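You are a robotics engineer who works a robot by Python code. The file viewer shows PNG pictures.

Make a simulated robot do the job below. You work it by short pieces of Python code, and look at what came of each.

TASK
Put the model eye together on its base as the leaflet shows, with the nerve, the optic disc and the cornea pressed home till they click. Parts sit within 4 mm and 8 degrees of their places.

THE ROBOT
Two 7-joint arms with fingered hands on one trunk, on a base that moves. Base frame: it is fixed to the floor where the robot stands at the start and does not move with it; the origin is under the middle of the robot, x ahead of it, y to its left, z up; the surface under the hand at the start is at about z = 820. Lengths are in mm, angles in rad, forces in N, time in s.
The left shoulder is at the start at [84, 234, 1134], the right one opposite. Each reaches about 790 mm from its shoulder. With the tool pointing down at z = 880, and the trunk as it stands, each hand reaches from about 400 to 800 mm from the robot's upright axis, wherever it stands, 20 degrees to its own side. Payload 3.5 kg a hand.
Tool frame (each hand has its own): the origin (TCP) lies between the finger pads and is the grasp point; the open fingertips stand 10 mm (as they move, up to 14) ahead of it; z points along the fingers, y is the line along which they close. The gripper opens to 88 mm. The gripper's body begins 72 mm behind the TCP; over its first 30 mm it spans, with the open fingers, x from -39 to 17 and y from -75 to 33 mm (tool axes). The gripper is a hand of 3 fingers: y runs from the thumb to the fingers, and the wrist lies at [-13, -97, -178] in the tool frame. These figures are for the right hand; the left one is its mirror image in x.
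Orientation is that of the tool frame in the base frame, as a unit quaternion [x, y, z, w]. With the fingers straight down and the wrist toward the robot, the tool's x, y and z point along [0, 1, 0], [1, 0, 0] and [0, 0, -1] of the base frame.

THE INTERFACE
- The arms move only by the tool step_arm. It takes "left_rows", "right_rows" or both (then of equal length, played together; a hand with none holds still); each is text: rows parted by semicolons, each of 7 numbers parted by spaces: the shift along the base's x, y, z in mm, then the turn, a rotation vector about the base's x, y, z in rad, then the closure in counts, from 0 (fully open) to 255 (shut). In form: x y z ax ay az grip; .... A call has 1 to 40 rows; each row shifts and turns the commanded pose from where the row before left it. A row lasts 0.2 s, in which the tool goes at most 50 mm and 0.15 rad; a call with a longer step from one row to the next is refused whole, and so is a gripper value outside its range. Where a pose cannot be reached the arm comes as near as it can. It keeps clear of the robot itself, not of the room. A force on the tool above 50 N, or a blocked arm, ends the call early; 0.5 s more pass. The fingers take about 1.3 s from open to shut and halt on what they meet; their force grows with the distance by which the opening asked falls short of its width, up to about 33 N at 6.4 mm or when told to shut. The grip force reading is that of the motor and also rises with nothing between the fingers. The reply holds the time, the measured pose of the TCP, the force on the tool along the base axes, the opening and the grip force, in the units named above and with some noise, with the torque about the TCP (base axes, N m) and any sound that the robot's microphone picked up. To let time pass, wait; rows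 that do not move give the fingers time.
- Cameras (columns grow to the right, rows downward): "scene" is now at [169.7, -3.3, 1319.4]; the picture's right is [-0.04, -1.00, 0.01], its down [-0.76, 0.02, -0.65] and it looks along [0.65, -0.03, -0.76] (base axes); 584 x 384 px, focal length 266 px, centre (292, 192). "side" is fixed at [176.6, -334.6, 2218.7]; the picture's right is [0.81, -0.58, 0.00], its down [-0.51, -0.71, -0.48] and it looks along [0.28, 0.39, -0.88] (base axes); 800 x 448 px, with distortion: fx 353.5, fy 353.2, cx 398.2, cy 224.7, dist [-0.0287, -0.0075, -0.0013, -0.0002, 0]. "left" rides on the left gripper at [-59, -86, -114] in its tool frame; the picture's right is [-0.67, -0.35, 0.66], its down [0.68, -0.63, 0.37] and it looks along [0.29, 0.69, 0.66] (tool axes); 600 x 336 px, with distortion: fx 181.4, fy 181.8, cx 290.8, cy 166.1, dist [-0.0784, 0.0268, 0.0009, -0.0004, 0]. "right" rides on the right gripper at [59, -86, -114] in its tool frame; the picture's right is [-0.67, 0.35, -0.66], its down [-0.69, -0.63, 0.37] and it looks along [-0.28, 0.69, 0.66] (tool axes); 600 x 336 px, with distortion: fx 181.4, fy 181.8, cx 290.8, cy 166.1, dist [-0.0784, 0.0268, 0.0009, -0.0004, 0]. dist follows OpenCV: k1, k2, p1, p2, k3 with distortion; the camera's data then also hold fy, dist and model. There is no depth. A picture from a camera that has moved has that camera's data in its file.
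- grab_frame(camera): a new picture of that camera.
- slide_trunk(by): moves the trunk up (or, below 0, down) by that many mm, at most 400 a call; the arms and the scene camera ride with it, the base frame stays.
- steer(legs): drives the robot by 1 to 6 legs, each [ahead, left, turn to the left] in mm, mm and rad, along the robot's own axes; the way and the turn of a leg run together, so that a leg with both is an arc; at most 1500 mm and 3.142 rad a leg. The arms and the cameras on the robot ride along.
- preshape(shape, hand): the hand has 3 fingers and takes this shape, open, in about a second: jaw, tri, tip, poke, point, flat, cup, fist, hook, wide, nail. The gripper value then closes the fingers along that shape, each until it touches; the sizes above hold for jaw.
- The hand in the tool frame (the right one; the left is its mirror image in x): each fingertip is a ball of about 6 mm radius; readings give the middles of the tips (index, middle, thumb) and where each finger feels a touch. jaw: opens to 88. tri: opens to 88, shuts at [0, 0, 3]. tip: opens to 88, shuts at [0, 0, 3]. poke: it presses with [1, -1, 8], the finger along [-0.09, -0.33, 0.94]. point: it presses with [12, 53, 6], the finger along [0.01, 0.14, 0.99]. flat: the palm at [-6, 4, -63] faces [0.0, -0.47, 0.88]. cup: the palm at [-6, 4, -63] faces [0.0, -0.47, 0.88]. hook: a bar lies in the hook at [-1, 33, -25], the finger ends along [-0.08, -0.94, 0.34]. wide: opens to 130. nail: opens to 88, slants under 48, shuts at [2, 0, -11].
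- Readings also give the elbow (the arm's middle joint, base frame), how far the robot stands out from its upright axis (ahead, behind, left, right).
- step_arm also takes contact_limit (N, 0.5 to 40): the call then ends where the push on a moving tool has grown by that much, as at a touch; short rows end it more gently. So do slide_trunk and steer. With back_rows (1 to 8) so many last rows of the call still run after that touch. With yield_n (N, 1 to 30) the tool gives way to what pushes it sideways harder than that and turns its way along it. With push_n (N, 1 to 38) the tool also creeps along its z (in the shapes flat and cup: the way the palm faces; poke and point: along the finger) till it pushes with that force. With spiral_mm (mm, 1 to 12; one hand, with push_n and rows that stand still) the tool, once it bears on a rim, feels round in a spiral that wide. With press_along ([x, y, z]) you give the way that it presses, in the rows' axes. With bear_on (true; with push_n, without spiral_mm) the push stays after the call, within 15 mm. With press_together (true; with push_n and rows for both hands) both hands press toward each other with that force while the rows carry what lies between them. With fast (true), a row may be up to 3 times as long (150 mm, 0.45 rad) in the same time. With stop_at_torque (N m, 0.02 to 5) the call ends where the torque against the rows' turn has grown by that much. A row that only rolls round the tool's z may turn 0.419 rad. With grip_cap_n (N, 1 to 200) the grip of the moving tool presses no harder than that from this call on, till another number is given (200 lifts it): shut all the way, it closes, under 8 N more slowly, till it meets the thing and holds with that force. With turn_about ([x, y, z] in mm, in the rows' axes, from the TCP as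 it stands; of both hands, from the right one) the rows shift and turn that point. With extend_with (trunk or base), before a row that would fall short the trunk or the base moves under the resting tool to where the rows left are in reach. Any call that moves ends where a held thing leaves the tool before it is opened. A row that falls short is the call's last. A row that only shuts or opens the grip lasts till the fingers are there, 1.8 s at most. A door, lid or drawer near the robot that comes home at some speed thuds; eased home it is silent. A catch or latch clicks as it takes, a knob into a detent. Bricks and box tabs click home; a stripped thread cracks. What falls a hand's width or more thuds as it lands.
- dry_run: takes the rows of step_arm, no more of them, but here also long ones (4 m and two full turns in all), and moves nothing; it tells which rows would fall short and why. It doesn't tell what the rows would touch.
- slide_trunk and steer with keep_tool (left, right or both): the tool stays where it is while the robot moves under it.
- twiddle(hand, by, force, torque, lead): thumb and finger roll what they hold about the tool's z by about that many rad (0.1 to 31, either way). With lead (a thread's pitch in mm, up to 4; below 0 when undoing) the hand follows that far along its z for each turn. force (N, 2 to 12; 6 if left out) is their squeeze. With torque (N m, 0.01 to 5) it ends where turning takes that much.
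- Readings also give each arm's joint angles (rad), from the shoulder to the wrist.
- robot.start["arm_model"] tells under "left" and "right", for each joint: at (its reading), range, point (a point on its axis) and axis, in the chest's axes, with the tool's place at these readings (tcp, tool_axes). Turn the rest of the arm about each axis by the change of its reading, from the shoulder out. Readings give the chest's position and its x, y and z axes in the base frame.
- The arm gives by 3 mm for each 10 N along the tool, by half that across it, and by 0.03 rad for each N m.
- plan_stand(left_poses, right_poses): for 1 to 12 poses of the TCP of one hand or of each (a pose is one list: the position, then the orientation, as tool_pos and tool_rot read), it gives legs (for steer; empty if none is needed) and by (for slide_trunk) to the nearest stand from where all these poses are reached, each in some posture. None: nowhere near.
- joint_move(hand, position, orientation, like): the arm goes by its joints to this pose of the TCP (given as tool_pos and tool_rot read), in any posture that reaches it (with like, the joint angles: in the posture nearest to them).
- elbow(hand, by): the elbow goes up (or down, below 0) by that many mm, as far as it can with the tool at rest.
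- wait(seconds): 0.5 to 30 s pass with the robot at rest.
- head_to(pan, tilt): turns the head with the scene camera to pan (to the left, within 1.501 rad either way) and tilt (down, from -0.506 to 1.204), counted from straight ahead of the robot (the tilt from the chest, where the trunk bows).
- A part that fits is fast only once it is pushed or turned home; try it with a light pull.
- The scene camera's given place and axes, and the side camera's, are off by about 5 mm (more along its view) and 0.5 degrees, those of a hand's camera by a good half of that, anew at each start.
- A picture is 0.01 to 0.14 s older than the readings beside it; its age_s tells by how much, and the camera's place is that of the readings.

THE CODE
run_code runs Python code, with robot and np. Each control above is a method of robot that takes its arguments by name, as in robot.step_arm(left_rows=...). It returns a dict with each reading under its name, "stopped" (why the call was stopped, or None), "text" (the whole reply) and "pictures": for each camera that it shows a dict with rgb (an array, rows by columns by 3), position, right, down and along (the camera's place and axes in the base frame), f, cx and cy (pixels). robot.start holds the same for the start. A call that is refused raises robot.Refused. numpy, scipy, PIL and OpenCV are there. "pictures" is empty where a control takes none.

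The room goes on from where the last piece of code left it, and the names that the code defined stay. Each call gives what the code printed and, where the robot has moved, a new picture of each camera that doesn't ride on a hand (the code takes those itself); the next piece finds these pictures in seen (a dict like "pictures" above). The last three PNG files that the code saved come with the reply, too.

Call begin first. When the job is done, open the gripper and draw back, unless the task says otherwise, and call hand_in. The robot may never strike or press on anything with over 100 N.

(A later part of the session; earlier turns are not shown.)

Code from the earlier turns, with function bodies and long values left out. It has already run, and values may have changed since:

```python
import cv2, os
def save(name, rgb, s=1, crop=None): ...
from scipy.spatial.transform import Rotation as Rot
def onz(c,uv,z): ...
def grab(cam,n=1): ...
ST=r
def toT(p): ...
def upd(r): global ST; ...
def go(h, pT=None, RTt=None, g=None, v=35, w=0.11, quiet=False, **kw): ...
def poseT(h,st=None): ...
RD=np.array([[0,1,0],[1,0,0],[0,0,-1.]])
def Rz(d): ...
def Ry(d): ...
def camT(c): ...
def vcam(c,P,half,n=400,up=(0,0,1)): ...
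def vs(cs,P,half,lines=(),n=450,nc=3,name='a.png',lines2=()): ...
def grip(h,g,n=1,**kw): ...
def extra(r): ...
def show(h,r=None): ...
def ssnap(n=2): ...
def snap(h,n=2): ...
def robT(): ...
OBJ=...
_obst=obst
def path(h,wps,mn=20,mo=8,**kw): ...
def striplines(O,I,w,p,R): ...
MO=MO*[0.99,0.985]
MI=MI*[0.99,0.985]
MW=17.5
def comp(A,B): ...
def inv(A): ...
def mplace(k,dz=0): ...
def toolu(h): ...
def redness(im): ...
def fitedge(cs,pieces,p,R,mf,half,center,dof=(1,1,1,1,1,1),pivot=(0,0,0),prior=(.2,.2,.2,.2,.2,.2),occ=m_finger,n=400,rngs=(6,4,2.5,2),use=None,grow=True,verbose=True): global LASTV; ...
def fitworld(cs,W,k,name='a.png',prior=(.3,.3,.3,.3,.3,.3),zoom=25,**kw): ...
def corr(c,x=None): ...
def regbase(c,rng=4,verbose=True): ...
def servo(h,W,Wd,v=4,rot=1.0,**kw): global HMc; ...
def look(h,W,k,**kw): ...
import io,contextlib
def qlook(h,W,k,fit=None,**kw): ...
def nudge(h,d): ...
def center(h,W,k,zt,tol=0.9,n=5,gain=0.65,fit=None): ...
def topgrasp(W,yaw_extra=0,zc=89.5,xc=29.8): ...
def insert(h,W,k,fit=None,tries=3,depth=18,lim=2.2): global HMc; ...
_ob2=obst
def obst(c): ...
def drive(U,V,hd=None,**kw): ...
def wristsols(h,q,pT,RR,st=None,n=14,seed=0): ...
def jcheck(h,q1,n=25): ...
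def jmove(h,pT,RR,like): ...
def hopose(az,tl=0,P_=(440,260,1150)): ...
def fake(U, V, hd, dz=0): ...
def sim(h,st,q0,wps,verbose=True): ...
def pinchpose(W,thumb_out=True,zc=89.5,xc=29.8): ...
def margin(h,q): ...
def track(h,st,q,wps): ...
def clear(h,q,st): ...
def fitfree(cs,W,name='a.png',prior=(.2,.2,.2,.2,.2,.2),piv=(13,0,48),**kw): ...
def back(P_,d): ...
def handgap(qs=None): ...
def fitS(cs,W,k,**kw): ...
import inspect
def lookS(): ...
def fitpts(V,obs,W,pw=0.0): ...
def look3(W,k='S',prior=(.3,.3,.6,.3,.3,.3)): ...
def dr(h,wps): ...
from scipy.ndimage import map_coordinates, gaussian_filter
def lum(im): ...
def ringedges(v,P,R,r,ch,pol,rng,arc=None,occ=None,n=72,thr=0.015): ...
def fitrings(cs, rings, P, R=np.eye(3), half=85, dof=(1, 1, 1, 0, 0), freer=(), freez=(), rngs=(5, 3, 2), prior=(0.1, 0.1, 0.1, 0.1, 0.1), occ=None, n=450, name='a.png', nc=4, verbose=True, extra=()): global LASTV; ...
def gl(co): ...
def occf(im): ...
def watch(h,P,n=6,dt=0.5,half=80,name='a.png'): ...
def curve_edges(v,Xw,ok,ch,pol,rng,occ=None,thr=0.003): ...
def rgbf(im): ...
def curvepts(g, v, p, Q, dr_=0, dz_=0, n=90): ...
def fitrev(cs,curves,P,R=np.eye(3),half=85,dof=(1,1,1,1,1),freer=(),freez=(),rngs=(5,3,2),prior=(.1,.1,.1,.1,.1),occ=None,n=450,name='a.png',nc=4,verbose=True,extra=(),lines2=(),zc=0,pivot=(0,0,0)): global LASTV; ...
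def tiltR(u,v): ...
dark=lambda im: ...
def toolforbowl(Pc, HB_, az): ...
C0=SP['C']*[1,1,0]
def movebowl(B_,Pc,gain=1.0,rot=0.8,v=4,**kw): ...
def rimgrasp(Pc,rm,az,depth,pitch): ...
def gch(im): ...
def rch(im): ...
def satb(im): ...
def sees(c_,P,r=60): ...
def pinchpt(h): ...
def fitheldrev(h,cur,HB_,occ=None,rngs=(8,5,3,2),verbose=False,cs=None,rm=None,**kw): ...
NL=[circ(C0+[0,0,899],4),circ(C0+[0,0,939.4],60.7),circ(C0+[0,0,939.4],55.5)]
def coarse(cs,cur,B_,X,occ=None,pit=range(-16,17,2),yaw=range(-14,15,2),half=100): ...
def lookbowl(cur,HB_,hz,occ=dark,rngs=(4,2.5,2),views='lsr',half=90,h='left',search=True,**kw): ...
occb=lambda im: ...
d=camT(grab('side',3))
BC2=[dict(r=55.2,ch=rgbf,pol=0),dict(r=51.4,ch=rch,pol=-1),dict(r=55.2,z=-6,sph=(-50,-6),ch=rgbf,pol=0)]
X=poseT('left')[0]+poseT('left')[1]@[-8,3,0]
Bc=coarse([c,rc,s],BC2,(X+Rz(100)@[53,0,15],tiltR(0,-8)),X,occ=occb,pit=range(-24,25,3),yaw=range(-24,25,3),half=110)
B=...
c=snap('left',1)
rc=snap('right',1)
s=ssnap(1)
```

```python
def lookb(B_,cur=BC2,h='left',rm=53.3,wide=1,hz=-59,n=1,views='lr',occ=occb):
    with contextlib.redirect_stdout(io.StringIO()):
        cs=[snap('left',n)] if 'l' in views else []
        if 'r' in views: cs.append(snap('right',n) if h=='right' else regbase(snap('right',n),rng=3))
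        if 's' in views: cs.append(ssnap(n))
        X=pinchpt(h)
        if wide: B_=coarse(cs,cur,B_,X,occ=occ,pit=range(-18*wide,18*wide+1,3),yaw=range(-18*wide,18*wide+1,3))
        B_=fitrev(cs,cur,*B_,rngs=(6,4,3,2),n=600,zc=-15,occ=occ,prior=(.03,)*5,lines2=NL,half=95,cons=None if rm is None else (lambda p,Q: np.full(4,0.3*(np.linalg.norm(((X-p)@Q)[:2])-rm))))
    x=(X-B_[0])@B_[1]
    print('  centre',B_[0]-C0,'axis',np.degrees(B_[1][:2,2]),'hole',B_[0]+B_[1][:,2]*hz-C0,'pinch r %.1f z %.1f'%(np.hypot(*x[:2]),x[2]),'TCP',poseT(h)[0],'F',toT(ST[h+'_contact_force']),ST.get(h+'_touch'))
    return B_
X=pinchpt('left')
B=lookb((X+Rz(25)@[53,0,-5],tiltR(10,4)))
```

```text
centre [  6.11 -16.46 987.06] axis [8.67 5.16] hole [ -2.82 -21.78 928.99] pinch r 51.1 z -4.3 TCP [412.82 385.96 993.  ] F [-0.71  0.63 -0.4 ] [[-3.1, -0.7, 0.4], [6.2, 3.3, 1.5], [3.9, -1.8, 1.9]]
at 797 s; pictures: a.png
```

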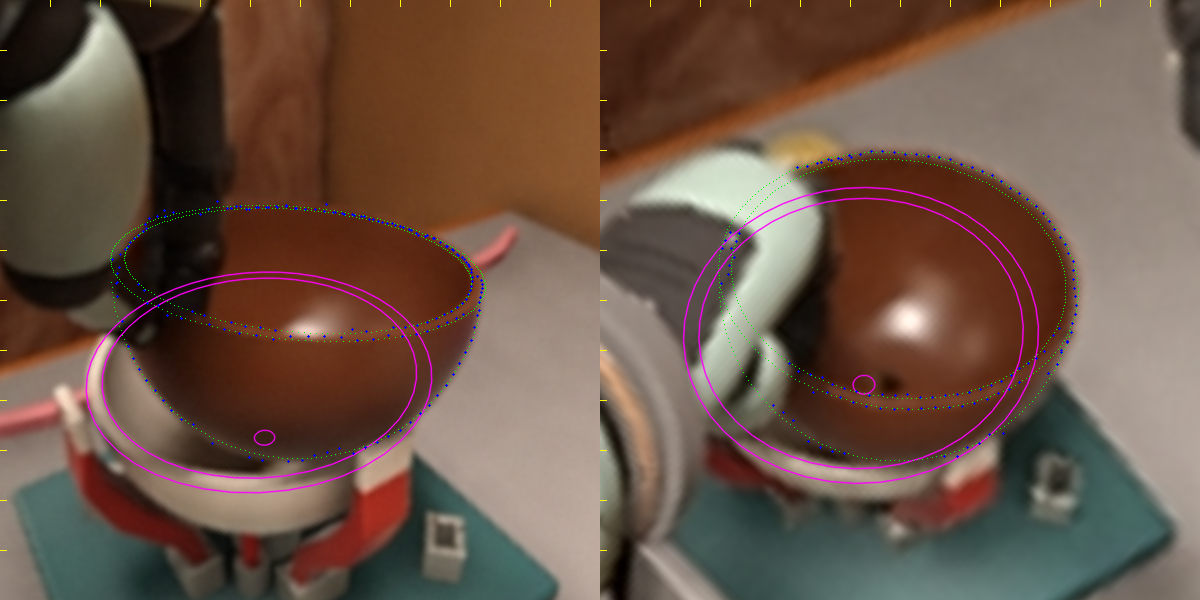

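```python
def mv(B_,Pc,h='left',gain=1.0,rot=0.9,v=5,**kw):
    p,R=poseT(h); Hh=comp(inv((p,R)),B_); a=B_[1][:,2]; dR=Rot.from_rotvec(rot*np.cross(a,[0,0,1])).as_matrix()
    tgt=B_[0]+(np.array(Pc)-B_[0])*[gain,gain,1]
    r=go(h,tgt+dR@(p-B_[0]),dR@R,v=v,w=0.04,quiet=True,**kw)
    if r['stopped']: print(r['stopped'][:80])
    return comp(poseT(h),Hh)
B=mv(B,C0+[0,-4,978],v=5)
B=lookb(B)
```

```text
centre [ -0.56  -1.08 968.18] axis [9.06 2.46] hole [ -9.89  -3.61 909.98] pinch r 52.9 z -1.8 TCP [405.85 396.21 977.6 ] F [ 0.74 -0.41 -0.5 ] [[-5.1, 0.9, 2.6], None, [-3.7, -1.6, 2.9]]
at 799 s; pictures: scene, side, a.png
```

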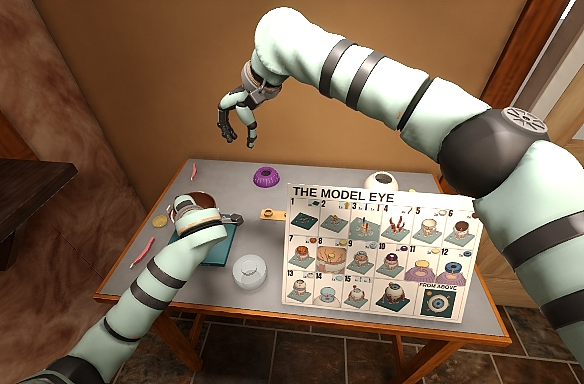

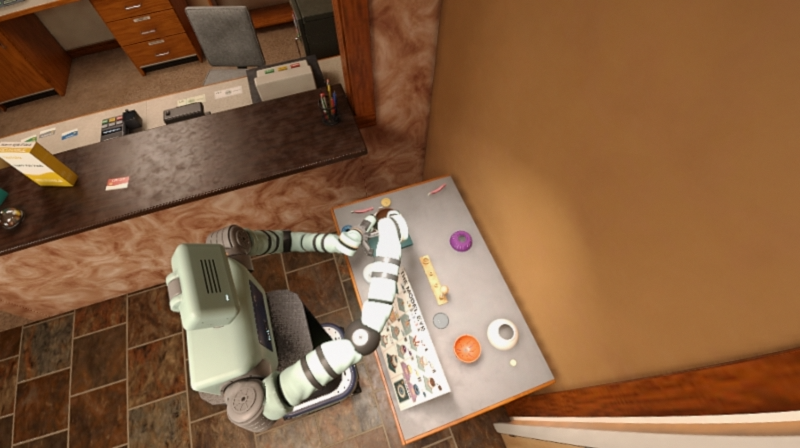

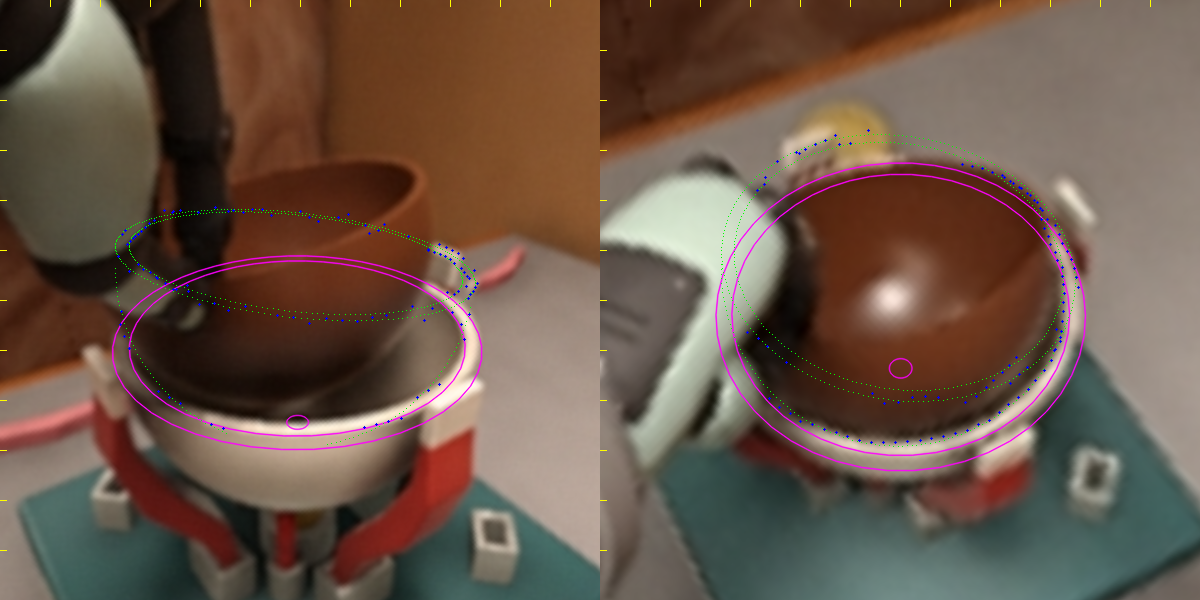

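```python
def coarse2(cs,cur,S0,zs,occ=None,dp=range(-12,13,4),dz=range(-12,13,4),tl=range(-40,41,8),half=100):
    # search over the sphere centre S0 and the tilt; zs = sphere centre in the part frame
    V=[vcam(corr(c),S0-[0,0,10],half,300) for c in cs]; GM=[]
    for v in V:
        a=gaussian_filter(rgbf(v['rgb']),(3,3,0)); g=np.sqrt((np.gradient(a,axis=0)**2+np.gradient(a,axis=1)**2).sum(2)); g=np.sqrt(np.minimum(g,0.012))
        if occ is not None: g=np.where(cv2.dilate((np.asarray(occ(v['rgb']))>0.5).astype(np.uint8),np.ones((5,5)))>0,0.05,g)
        GM.append(g)
    return V,GM
c=snap('left',2); rc=snap('right',2)
V=vs([c,rc],C0+[0,0,960],90,n=800,nc=2)
print(ST['left_fingertips'],ST.get('left_touch'))
```

```text
[[-4.4, 3.9, 3.0], [9.7, -1.8, -2.5], [-4.0, -4.8, 1.8]] [[-5.1, 0.9, 2.6], None, [-3.7, -1.6, 2.9]]
at 800 s; pictures: a.png
```

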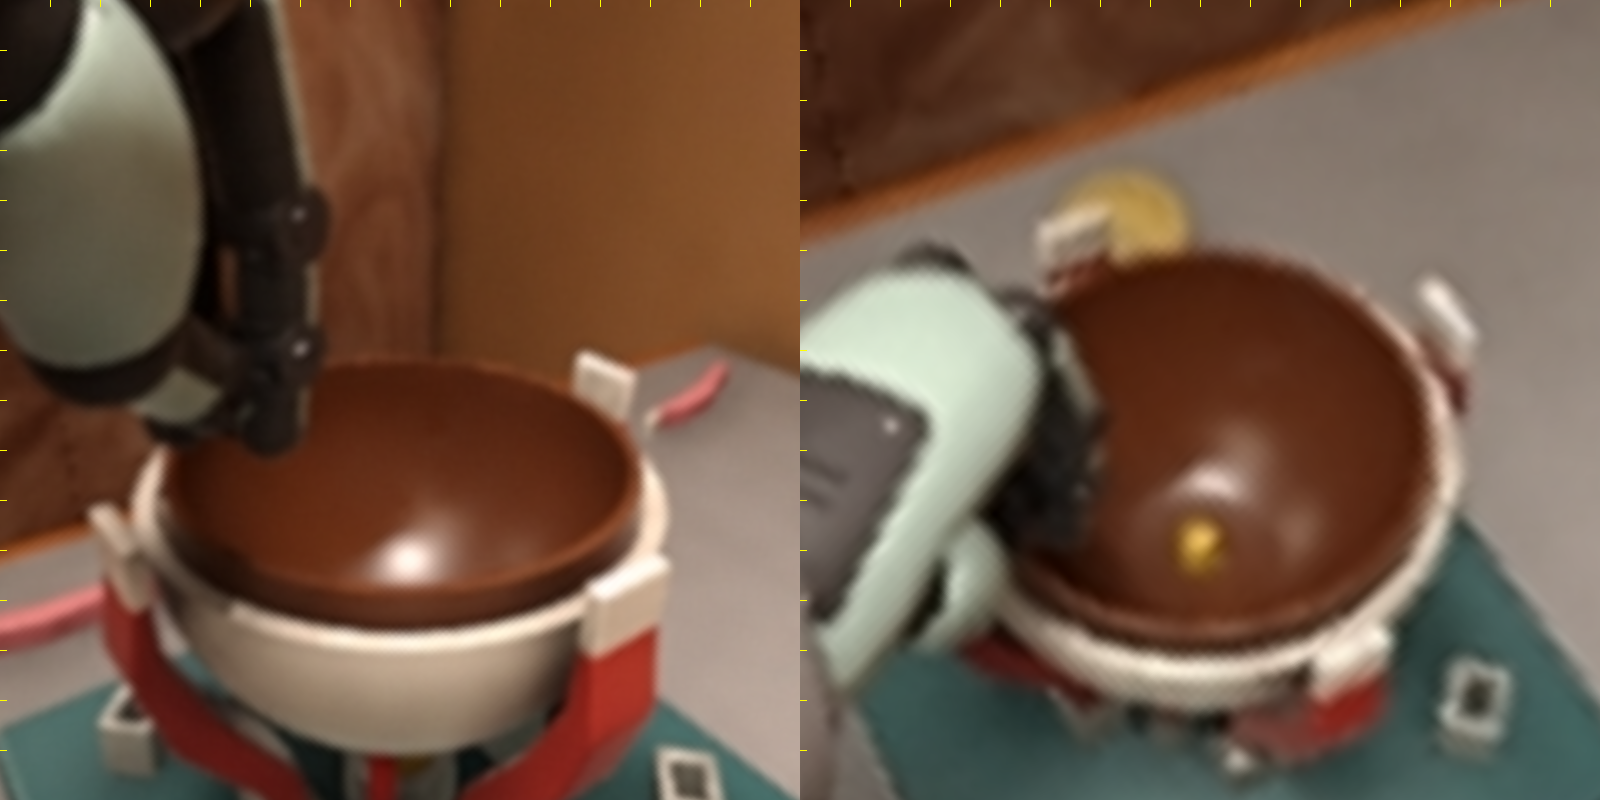

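```python
upd(robot.wait(seconds=0.5)); print(extra(ST), [l for l in ST['text'].split('\n') if 'heard' in l or 'sound' in l])
grip('left',170,n=1,grip_cap_n=200)
SKIP={'eye','nerve'}
p,R=poseT('left'); path('left',[(p+[0,0,40],R)],mo=5,v=15)
SKIP=set()
EV=[]
for P,yaw,pt in [((400,340,1010),40,15),((370,420,1010),0,15)]:
    path('left',[(np.array(P,float),Rz(yaw)@Ry(-pt)@RD)],v=20); upd(robot.wait(seconds=0.5)); EV.append(snap('left',3))
EV+= [regbase(snap('right',3)),regbase(ssnap(3))]
B=fitrev(EV,[dict(r=55.2,ch=rgbf,pol=0,arc=(-1,0.2)),dict(r=51.4,ch=rch,pol=-1,arc=(0,1)),dict(r=55.3,ch=rch,pol=1,arc=(0.55,1))],C0+[0,0,946],rngs=(4,3,2),n=600,zc=-15,occ=occb,nc=2,lines2=NL+sum([striplines(MO,MI,MW,*mplace(k)) for k in 'NESW'],[])); print(B[0]-C0)
```

```text
['left_mean force: [-0.12, -0.05, -0.7]', 'right_mean force: [-0.34, 0.11, 0.08]'] []
left T [ 404.97  397.41 1017.3 ] F [-0.33 -0.3   0.2 ] open 27.5 gf 0.0 elb [ 66. 428. 995.]  
left T [ 399.98  337.88 1008.7 ] F [ 0.99  0.19 -0.2 ] open 27.5 gf 0.1 elb [ 80. 373. 991.]  
left T [ 371.51  421.86 1010.7 ] F [-0.78 -0.54 -0.3 ] open 27.5 gf 0.1 elb [  -8.  541. 1039.]  
right base seen at [-0.2 -1.4] [('oNE', (-0.2, -1.4))]
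scene base seen at [1.2 1.4] [('oNE', (1.8, 1.6)), ('oSW', (0.6, 1.2))]
fit [457.16 418.83 946.27] axis deg [1.28 0.65] r [np.float64(55.2), np.float64(51.4), np.float64(55.3)] z [np.float64(0.0), np.float64(0.0), np.float64(0.0)] med px 0.29 n [55, 85, 89, 89]
[  1.48   1.23 946.27]
at 807 s; pictures: scene, side, a.png
```

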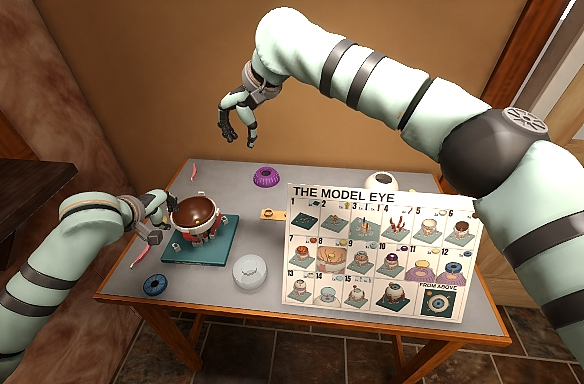

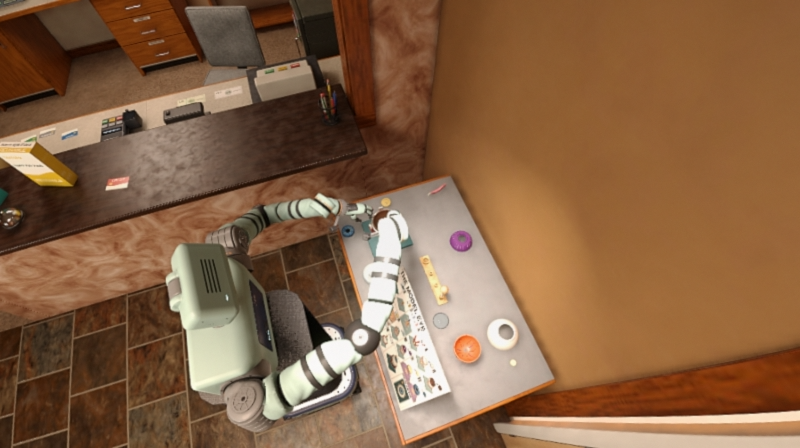

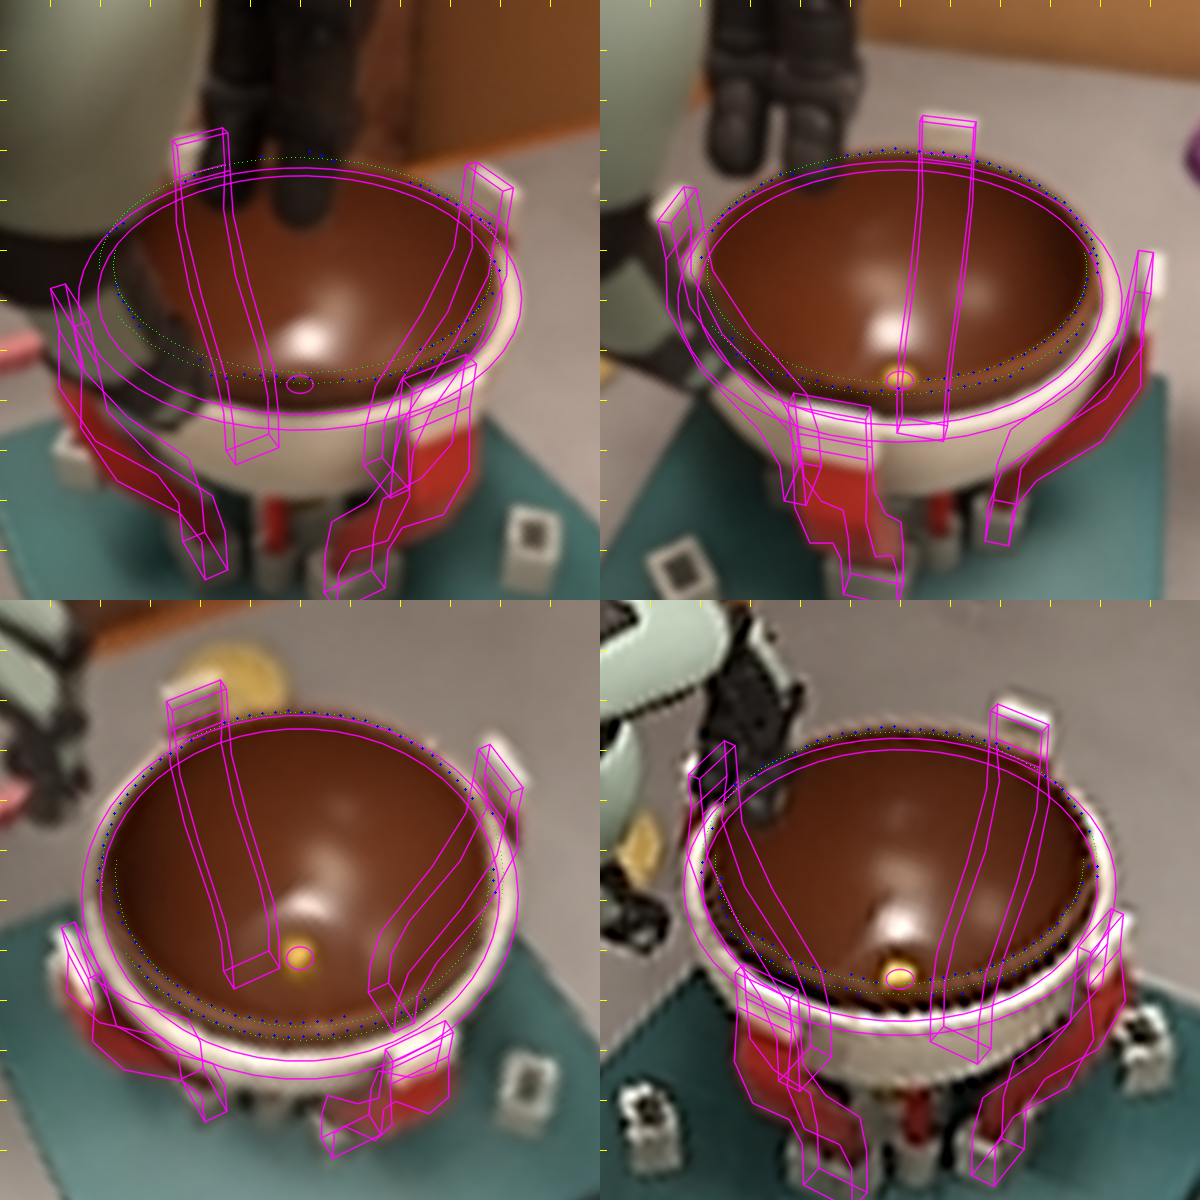

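```python
OBJ['eye']=[455.7,417.6,61,947]
u,v,a=robT()
path('right',[(np.array([u+430,v-170,1270.]),Rz(25)@RD)],mn=50)
path('left',[(np.array([u+450,v+260,1120.]),Rz(0)@Ry(-10)@RD),(np.array([u+440,v+200,1270.]),Rz(-15)@RD)],mn=40)
print(ST['stands out'],handgap())
ims=[]
for pan,tl in [(-0.9,0.9),(-1.5,0.8)]:
    upd(robot.head_to(pan=pan,tilt=tl)); s=ssnap(2); ims.append(s)
save('a.png',np.hstack([i['rgb'] for i in ims]),1.5)
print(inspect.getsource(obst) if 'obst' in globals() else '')
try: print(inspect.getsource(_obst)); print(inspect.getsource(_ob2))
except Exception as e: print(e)
```

```text
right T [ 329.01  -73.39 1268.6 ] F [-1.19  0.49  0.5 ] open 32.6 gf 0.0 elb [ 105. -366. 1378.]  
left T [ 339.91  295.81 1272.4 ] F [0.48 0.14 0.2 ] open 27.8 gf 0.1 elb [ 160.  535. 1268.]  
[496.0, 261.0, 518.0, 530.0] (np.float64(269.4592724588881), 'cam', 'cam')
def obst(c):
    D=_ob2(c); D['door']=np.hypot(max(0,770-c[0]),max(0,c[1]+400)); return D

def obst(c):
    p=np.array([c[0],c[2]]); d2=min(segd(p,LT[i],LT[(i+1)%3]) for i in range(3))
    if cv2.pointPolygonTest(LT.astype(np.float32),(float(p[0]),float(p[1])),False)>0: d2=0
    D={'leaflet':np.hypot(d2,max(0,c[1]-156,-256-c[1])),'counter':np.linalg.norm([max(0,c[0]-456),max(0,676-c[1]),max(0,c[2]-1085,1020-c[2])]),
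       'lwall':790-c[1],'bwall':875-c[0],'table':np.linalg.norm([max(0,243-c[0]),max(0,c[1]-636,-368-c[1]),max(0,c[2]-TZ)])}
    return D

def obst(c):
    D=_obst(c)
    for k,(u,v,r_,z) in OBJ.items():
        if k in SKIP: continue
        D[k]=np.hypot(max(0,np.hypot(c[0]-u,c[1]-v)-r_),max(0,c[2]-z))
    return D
at 816 s; pictures: scene, side, a.png
```

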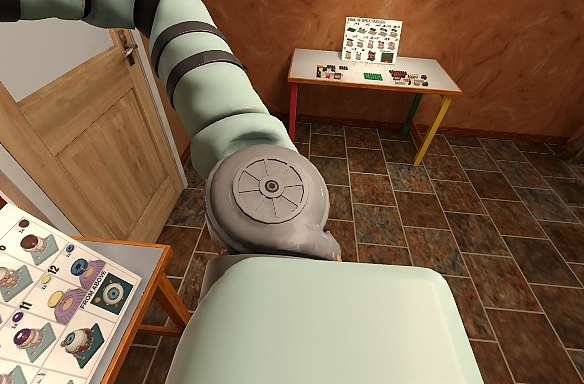

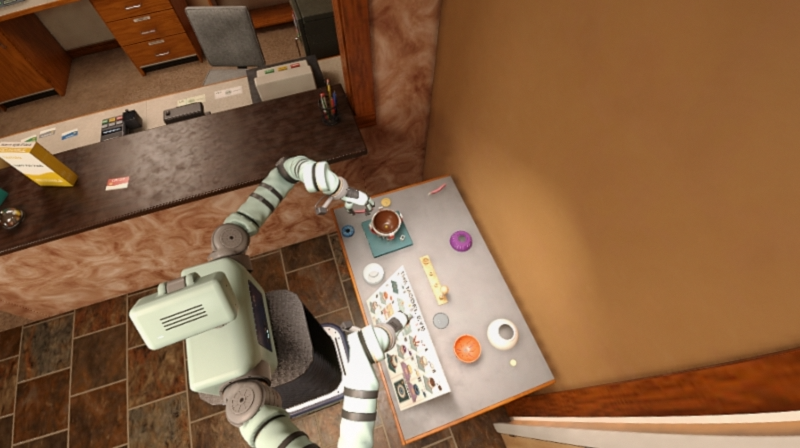

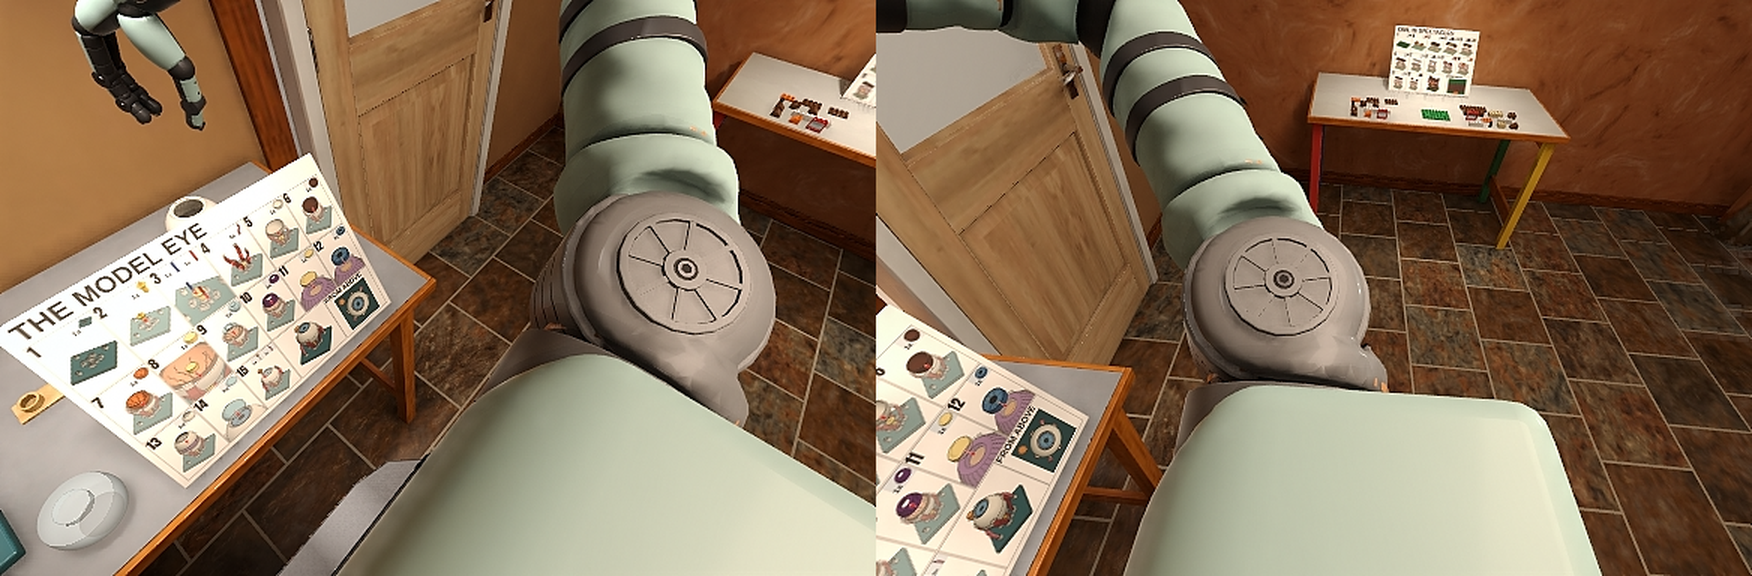

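```python
d=camT(grab('side',3)); dd=corr(d)
print(robT(),[onz(dd,np.array(u_),z).round() for u_,z in [((352,388),150),((352,388),300),((330,324),150),((330,324),300)]])
save('b.png',cv2.resize(np.asarray(d['rgb'][280:448,200:440],np.float32).astype(np.uint8),None,fx=4,fy=4,interpolation=cv2.INTER_CUBIC))
upd(robot.elbow(hand='right',by=-110)); show('right'); print(ST['stands out'])
upd(robot.head_to(pan=-0.2,tilt=0.8))
drive(-170,-740,90)
print(ST['stands out'])
s=ssnap(2); save('a.png',s['rgb'],2)
```

```text
[-101.24   97.48    0.41] [array([ 72., -71., 150.]), array([ 86., -85., 300.]), array([ 45., 300., 150.]), array([ 61., 259., 300.])]
right T [ 328.7   -73.07 1267.3 ] F [-0.49 -0.46  1.1 ] open 32.6 gf 0.1 elb [ 162. -350. 1280.]  
[496.0, 261.0, 518.0, 517.0]
robot [-178.4  -736.54   89.34]  
[497.0, 265.0, 519.0, 516.0]
at 827 s; pictures: scene, side, b.png, a.png
```

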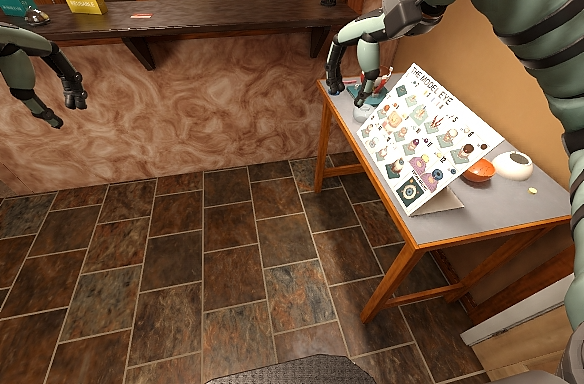

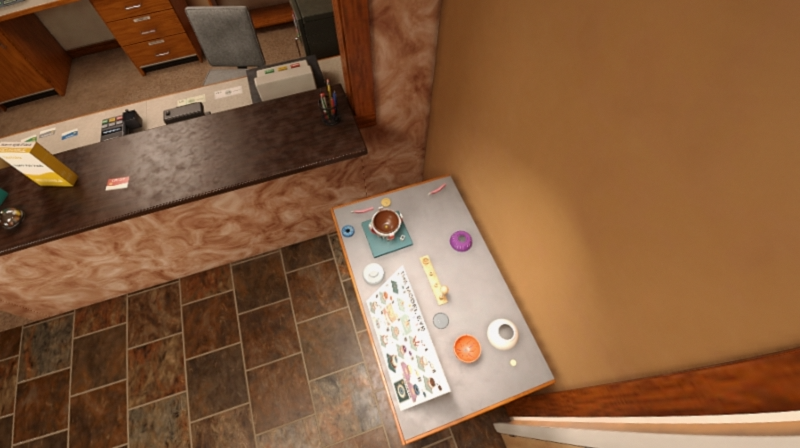

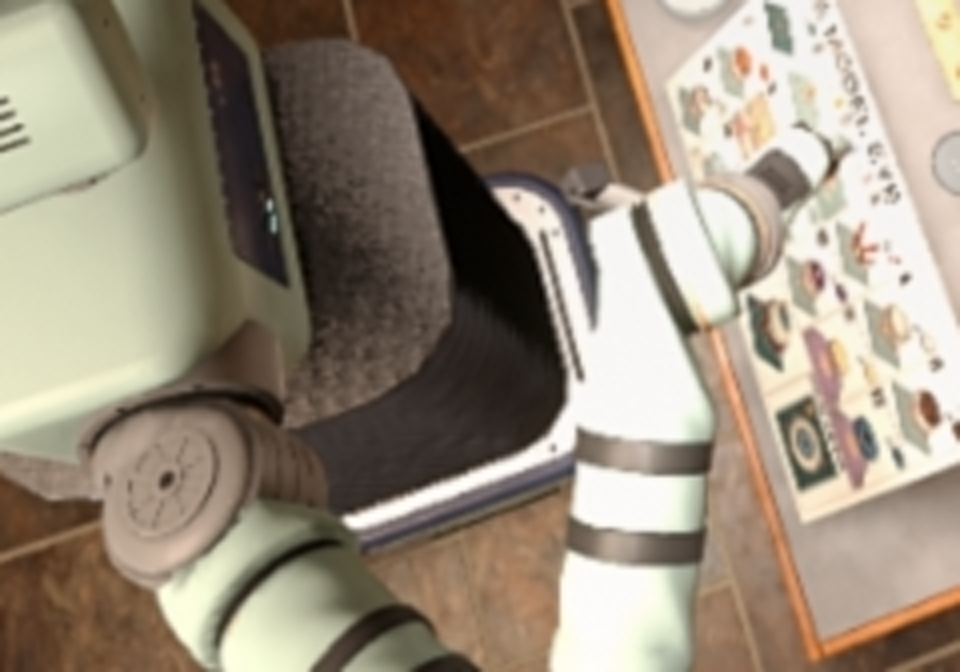

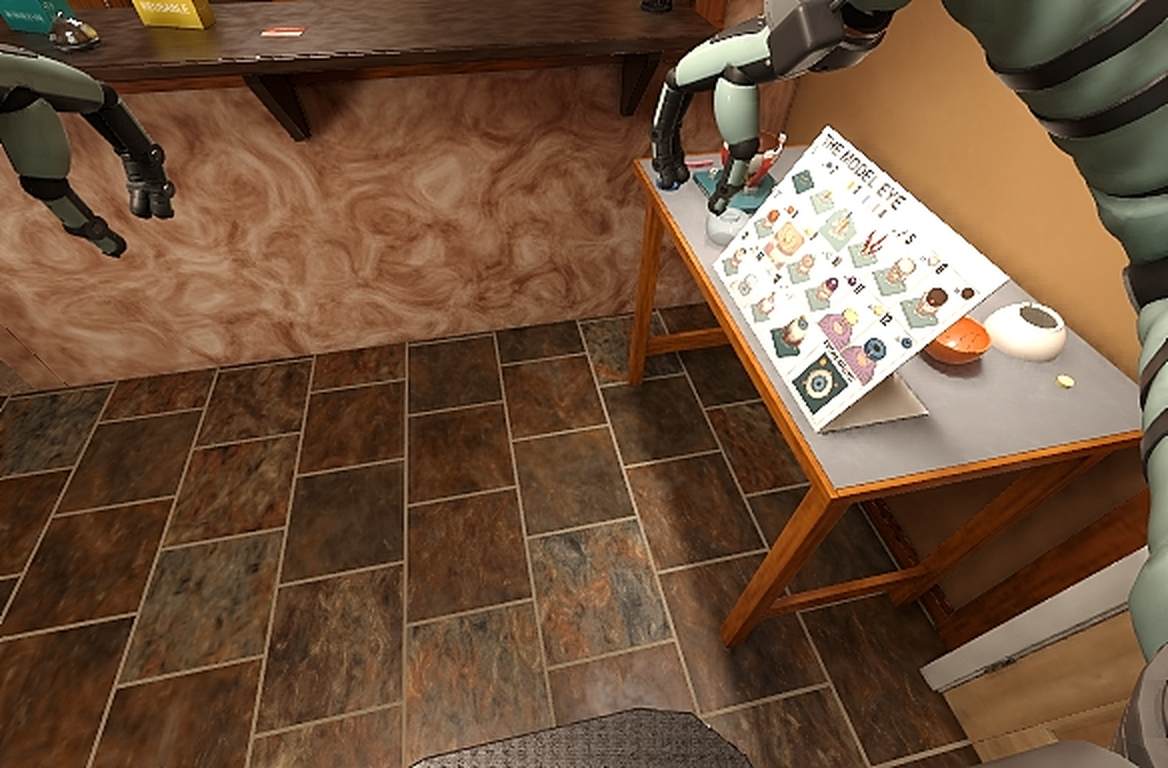

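```python
ss=corr(s); print([onz(ss,np.array(u_)/2,0).round() for u_ in [(922,667),(935,690),(975,745),(728,645),(895,600)]])
print(onz(ss,np.array((835,492))/2,820).round(), onz(ss,np.array((928,415))/2,820).round())
q0=ST['right_joint angles']
SKIP={'retina','dome'}
for U_,V_,hd_,dz in [(230,-600,90,-60),(250,-600,80,-60)]:
    st=fake(U_,V_,hd_,dz); print('---',U_,V_,hd_,dz)
    for P,yaw in [((578,-148,865),90),((722,-250,832),70),((728,-142,870),75),((527,-15,832),100)]:
        sim('right',st,q0,[(np.array([P[0]+20,P[1]-50,1180.]),Rz(yaw)@RD),(np.array([P[0],P[1],1000.]),Rz(yaw)@RD),(np.array(P,float),Rz(yaw)@RD)])
SKIP=set()
```

```text
[array([ 760., -480.,    0.]), array([ 759., -533.,    0.]), array([ 779., -651.,    0.]), array([ 302., -333.,    0.]), array([ 790., -318.,    0.])]
[ 261. -356.  820.] [ 472. -262.  820.]
--- 230 -600 90 -60
[ 598. -198. 1180.] ik 0.000 {'door': (-41, 'upper')} elb [ 763. -483. 1203.] q [ 0.51  1.55  0.24  2.11  2.13 -1.97  1.31]
[ 578. -148. 1000.] ik 0.000 {'door': (-41, 'upper')} elb [ 727. -466. 1054.] q [ 0.36  1.07  0.01  2.13  1.48 -1.83  1.16]
[ 578. -148.  865.] ik 0.000 {'door': (0, 'upper'), 'ftable': (35, 'finger')} elb [ 686. -508.  979.] q [ 0.16  0.82 -0.08  2.    1.04 -1.51  0.87]
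[ 742. -300. 1180.] ik 0.000 {'door': (-48, 'upper')} elb [ 768. -568. 1133.] q [-0.08  1.32  1.06  2.08  2.31 -2.49  1.47]
[ 722. -250. 1000.] ik 0.000 {'door': (-43, 'upper')} elb [ 659. -518.  952.] q [ 0.16  0.62  0.74  2.21  1.6  -2.47  1.09]
[ 722. -250.  832.] ik 0.000 {'door': (32, 'wrist'), 'ftable': (2, 'finger')} elb [ 550. -561.  893.] q [ 0.03  0.21  0.71  2.02  0.92 -1.75  0.34]
[ 748. -192. 1180.] ik 0.000 {'door': (-45, 'upper')} elb [ 767. -503. 1169.] q [ 0.29  1.45  0.53  1.78  2.   -2.12  1.13]
[ 728. -142. 1000.] ik 0.000 {'door': (-44, 'upper')} elb [ 723. -488. 1034.] q [ 0.26  0.99  0.34  1.84  1.42 -1.87  0.92]
[ 728. -142.  870.] ik 0.000 {'door': (5, 'upper')} elb [ 681. -514.  972.] q [ 0.15  0.76  0.27  1.72  1.07 -1.52  0.65]
[ 547.  -65. 1180.] ik 0.000 {} elb [ 695. -346. 1175.] q [ 1.12  1.13 -0.26  1.69  1.91 -2.08  1.1 ]
[ 527.  -15. 1000.] ik 0.002 {'leaflet': (33, 'cam')} elb [ 658. -350. 1061.] q [ 0.81  0.84 -0.27  1.61  1.37 -1.71  0.81]
[527. -15. 832.] ik 0.002 {'leaflet': (6, 'cam'), 'gland': (37, 'finger'), 'ftable': (2, 'finger')} elb [ 630. -386.  992.] q [ 0.61  0.67 -0.33  1.41  1.02 -1.26  0.53]
--- 250 -600 80 -60
[ 598. -198. 1180.] ik 0.000 {'door': (-48, 'upper')} elb [ 772. -470. 1197.] q [ 1.08  1.3  -0.29  2.05  2.06 -2.06  1.39]
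[ 578. -148. 1000.] ik 0.000 {'door': (-48, 'upper')} elb [ 736. -463. 1060.] q [ 0.71  0.94 -0.35  2.02  1.42 -1.82  1.18]
[ 578. -148.  865.] ik 0.000 {'door': (-10, 'upper'), 'ftable': (35, 'finger')} elb [ 706. -503.  991.] q [ 0.47  0.79 -0.42  1.89  1.02 -1.48  0.94]
[ 742. -300. 1180.] ik 0.000 {'bwall': (31, 'upper'), 'door': (-48, 'upper')} elb [ 796. -608. 1180.] q [ 0.23  1.49  0.57  2.06  2.14 -2.13  1.36]
[ 722. -250. 1000.] ik 0.000 {'bwall': (31, 'upper'), 'door': (-48, 'upper')} elb [ 755. -588. 1033.] q [ 0.21  1.01  0.23  2.15  1.48 -1.96  1.2 ]
[ 722. -250.  832.] ik 0.000 {'door': (-25, 'upper'), 'ftable': (2, 'finger')} elb [ 684. -626.  950.] q [ 0.02  0.68  0.1   1.96  0.92 -1.48  0.79]
[ 748. -192. 1180.] ik 0.000 {'door': (-48, 'upper')} elb [ 787. -514. 1187.] q [ 0.85  1.39 -0.07  1.75  1.94 -2.02  1.16]
[ 728. -142. 1000.] ik 0.002 {'door': (-48, 'upper')} elb [ 757. -501. 1068.] q [ 0.59  1.04 -0.12  1.76  1.39 -1.72  1.  ]
[ 728. -142.  870.] ik 0.002 {'door': (-31, 'upper')} elb [ 727. -523. 1007.] q [ 0.42  0.87 -0.18  1.64  1.07 -1.39  0.8 ]
[ 547.  -65. 1180.] ik 0.000 {'door': (-8, 'upper')} elb [ 686. -353. 1177.] q [ 1.32  0.84 -0.41  1.53  1.79 -2.07  1.05]
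[ 527.  -15. 1000.] ik 0.002 {'leaflet': (33, 'cam')} elb [ 651. -359. 1073.] q [ 1.04  0.62 -0.45  1.42  1.3  -1.65  0.75]
[527. -15. 832.] ik 0.002 {'leaflet': (6, 'cam'), 'gland': (37, 'finger'), 'ftable': (2, 'finger')} elb [ 625. -387. 1008.] q [ 0.84  0.49 -0.54  1.19  1.   -1.19  0.49]
at 827 s; pictures: none, as the robot has not moved
```

```python
def obst(c):
    D=_ob2(c); D['door']=np.hypot(max(0,755-c[0]),max(0,c[1]+400)); return D
SKIP={'retina','dome'}
for U_,V_,hd_,dz in [(110,-610,90,-40),(110,-620,75,-40)]:
    st=fake(U_,V_,hd_,dz); print('---',U_,V_,hd_,dz)
    for P,yaw in [((578,-148,865),80),((722,-250,832),50),((728,-142,870),60),((527,-15,832),110)]:
        sim('right',st,q0,[(np.array([P[0]+20,P[1]-50,1150.]),Rz(yaw)@RD),(np.array([P[0],P[1],1000.]),Rz(yaw)@RD),(np.array(P,float),Rz(yaw)@RD)])
SKIP=set()
```

```text
--- 110 -610 90 -40
[ 598. -198. 1150.] ik 0.000 {} elb [ 644. -520. 1155.] q [ 0.24  1.34  0.47  1.9   1.9  -2.01  1.07]
[ 578. -148. 1000.] ik 0.000 {} elb [ 598. -501. 1048.] q [ 0.25  0.97  0.25  1.86  1.38 -1.79  0.87]
[ 578. -148.  865.] ik 0.000 {'leaflet': (29, 'cam'), 'ftable': (35, 'finger')} elb [ 555. -527.  988.] q [ 0.14  0.74  0.17  1.7   1.04 -1.42  0.59]
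[ 742. -300. 1150.] ik 0.000 {'door': (12, 'wrist')} elb [ 640. -572. 1118.] q [-0.02  1.2   0.94  1.8   1.79 -2.34  1.25]
[ 722. -250. 1000.] ik 0.000 {'door': (16, 'wrist')} elb [ 583. -552. 1014.] q [ 0.07  0.82  0.7   1.83  1.24 -2.01  0.99]
[ 722. -250.  832.] ik 0.000 {'ftable': (2, 'finger')} elb [ 530. -579.  962.] q [-0.02  0.59  0.57  1.61  0.81 -1.41  0.65]
[ 748. -192. 1150.] ik 0.000 {'door': (35, 'fore')} elb [ 642. -507. 1162.] q [ 0.32  1.35  0.47  1.45  1.64 -1.96  0.91]
[ 728. -142. 1000.] ik 0.000 {'door': (39, 'fore')} elb [ 612. -490. 1079.] q [ 0.32  1.06  0.31  1.43  1.25 -1.63  0.78]
[ 728. -142.  870.] ik 0.002 {} elb [ 583. -498. 1028.] q [ 0.25  0.89  0.24  1.27  1.   -1.27  0.59]
[ 547.  -65. 1150.] ik 0.000 {} elb [ 583. -380. 1154.] q [ 0.9   1.07  0.03  1.37  1.86 -2.03  0.46]
[ 527.  -15. 1000.] ik 0.002 {} elb [ 539. -369. 1078.] q [ 0.78  0.81  0.02  1.22  1.47 -1.68  0.14]
[527. -15. 832.] ik 0.002 {'leaflet': (24, 'cam'), 'ftable': (2, 'finger')} elb [ 504. -380. 1026.] q [ 0.67  0.63  0.01  0.92  1.26 -1.24 -0.29]
--- 110 -620 75 -40
[ 598. -198. 1150.] ik 0.000 {} elb [ 630. -527. 1162.] q [ 0.9   1.13 -0.17  1.69  1.76 -1.97  1.01]
[ 578. -148. 1000.] ik 0.000 {} elb [ 591. -513. 1073.] q [ 0.73  0.86 -0.24  1.59  1.31 -1.66  0.81]
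[ 578. -148.  865.] ik 0.002 {'leaflet': (29, 'cam'), 'ftable': (35, 'finger')} elb [ 562. -532. 1018.] q [ 0.57  0.72 -0.3   1.42  1.03 -1.29  0.59]
[ 742. -300. 1150.] ik 0.000 {'door': (12, 'wrist')} elb [ 654. -632. 1189.] q [ 0.53  1.42  0.08  1.64  1.71 -1.89  1.18]
[ 722. -250. 1000.] ik 0.000 {'door': (16, 'wrist')} elb [ 632. -606. 1099.] q [ 0.46  1.13 -0.07  1.63  1.28 -1.64  1.13]
[ 722. -250.  832.] ik 0.002 {'ftable': (2, 'finger')} elb [ 594. -609. 1028.] q [ 0.34  0.9  -0.18  1.4   0.89 -1.19  0.94]
[ 748. -192. 1150.] ik 0.000 {'door': (38, 'fore')} elb [ 629. -516. 1181.] q [ 1.    1.14 -0.16  1.21  1.51 -1.85  0.83]
[ 728. -142. 1000.] ik 0.002 {} elb [ 603. -498. 1112.] q [ 0.86  0.93 -0.24  1.12  1.2  -1.47  0.72]
[ 728. -142.  870.] ik 0.002 {} elb [ 579. -496. 1067.] q [ 0.76  0.8  -0.31  0.92  1.02 -1.1   0.55]
[ 547.  -65. 1150.] ik 0.000 {} elb [ 541. -397. 1188.] q [ 1.31  0.71 -0.21  0.96  1.65 -1.9   0.22]
[ 527.  -15. 1000.] ik 0.002 {} elb [ 498. -378. 1144.] q [ 1.24  0.52 -0.26  0.64  1.39 -1.44 -0.16]
[527. -15. 832.] ik 0.081 {'leaflet': (15, 'cam'), 'ftable': (6, 'finger')} elb [ 470. -373. 1115.] q [ 1.26  0.47 -1.53  0.28  2.55 -0.75 -0.74]
at 827 s; pictures: none, as the robot has not moved
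```

```python
drive(110,-730); drive(110,-620,90)
upd(robot.head_to(pan=-0.7,tilt=0.8))
RV2=[]
for P,yaw in [((590,-230,1130),70),((610,-250,1000),75),((660,-260,960),55)]:
    wp=[(np.array(P,float),Rz(yaw)@RD)]
    if dr('right',wp):
        path('right',wp,mn=35,mo=25); upd(robot.wait(seconds=0.5)); RV2.append(snap('right',3))
RV2.append(ssnap(3))
V=vs(RV2,[578,-148,850],75,n=450,nc=4)
V2=vs(RV2,[728,-142,850],80,n=450,nc=4,name='b.png')
V3=vs(RV2,[722,-250,825],30,n=450,nc=4,name='c.png')
```

```text
robot [ 106.81 -728.79   89.51]  
robot [ 109.97 -621.23   89.62]  
every row is in reach
right T [ 592.07 -228.01 1128.2 ] F [0.17 1.2  0.3 ] open 32.6 gf 0.0 elb [ 644. -570. 1177.]  
every row is in reach
right T [ 608.77 -250.41 1002.3 ] F [ 1.   -0.23  0.6 ] open 32.6 gf 0.0 elb [ 596. -616. 1074.]  
every row is in reach
right T [ 662.71 -260.49  958.6 ] F [ 0.5  -0.27  0.1 ] open 32.6 gf 0.1 elb [ 580. -620. 1050.]
at 840 s; pictures: scene, side, a.png, b.png, c.png
```

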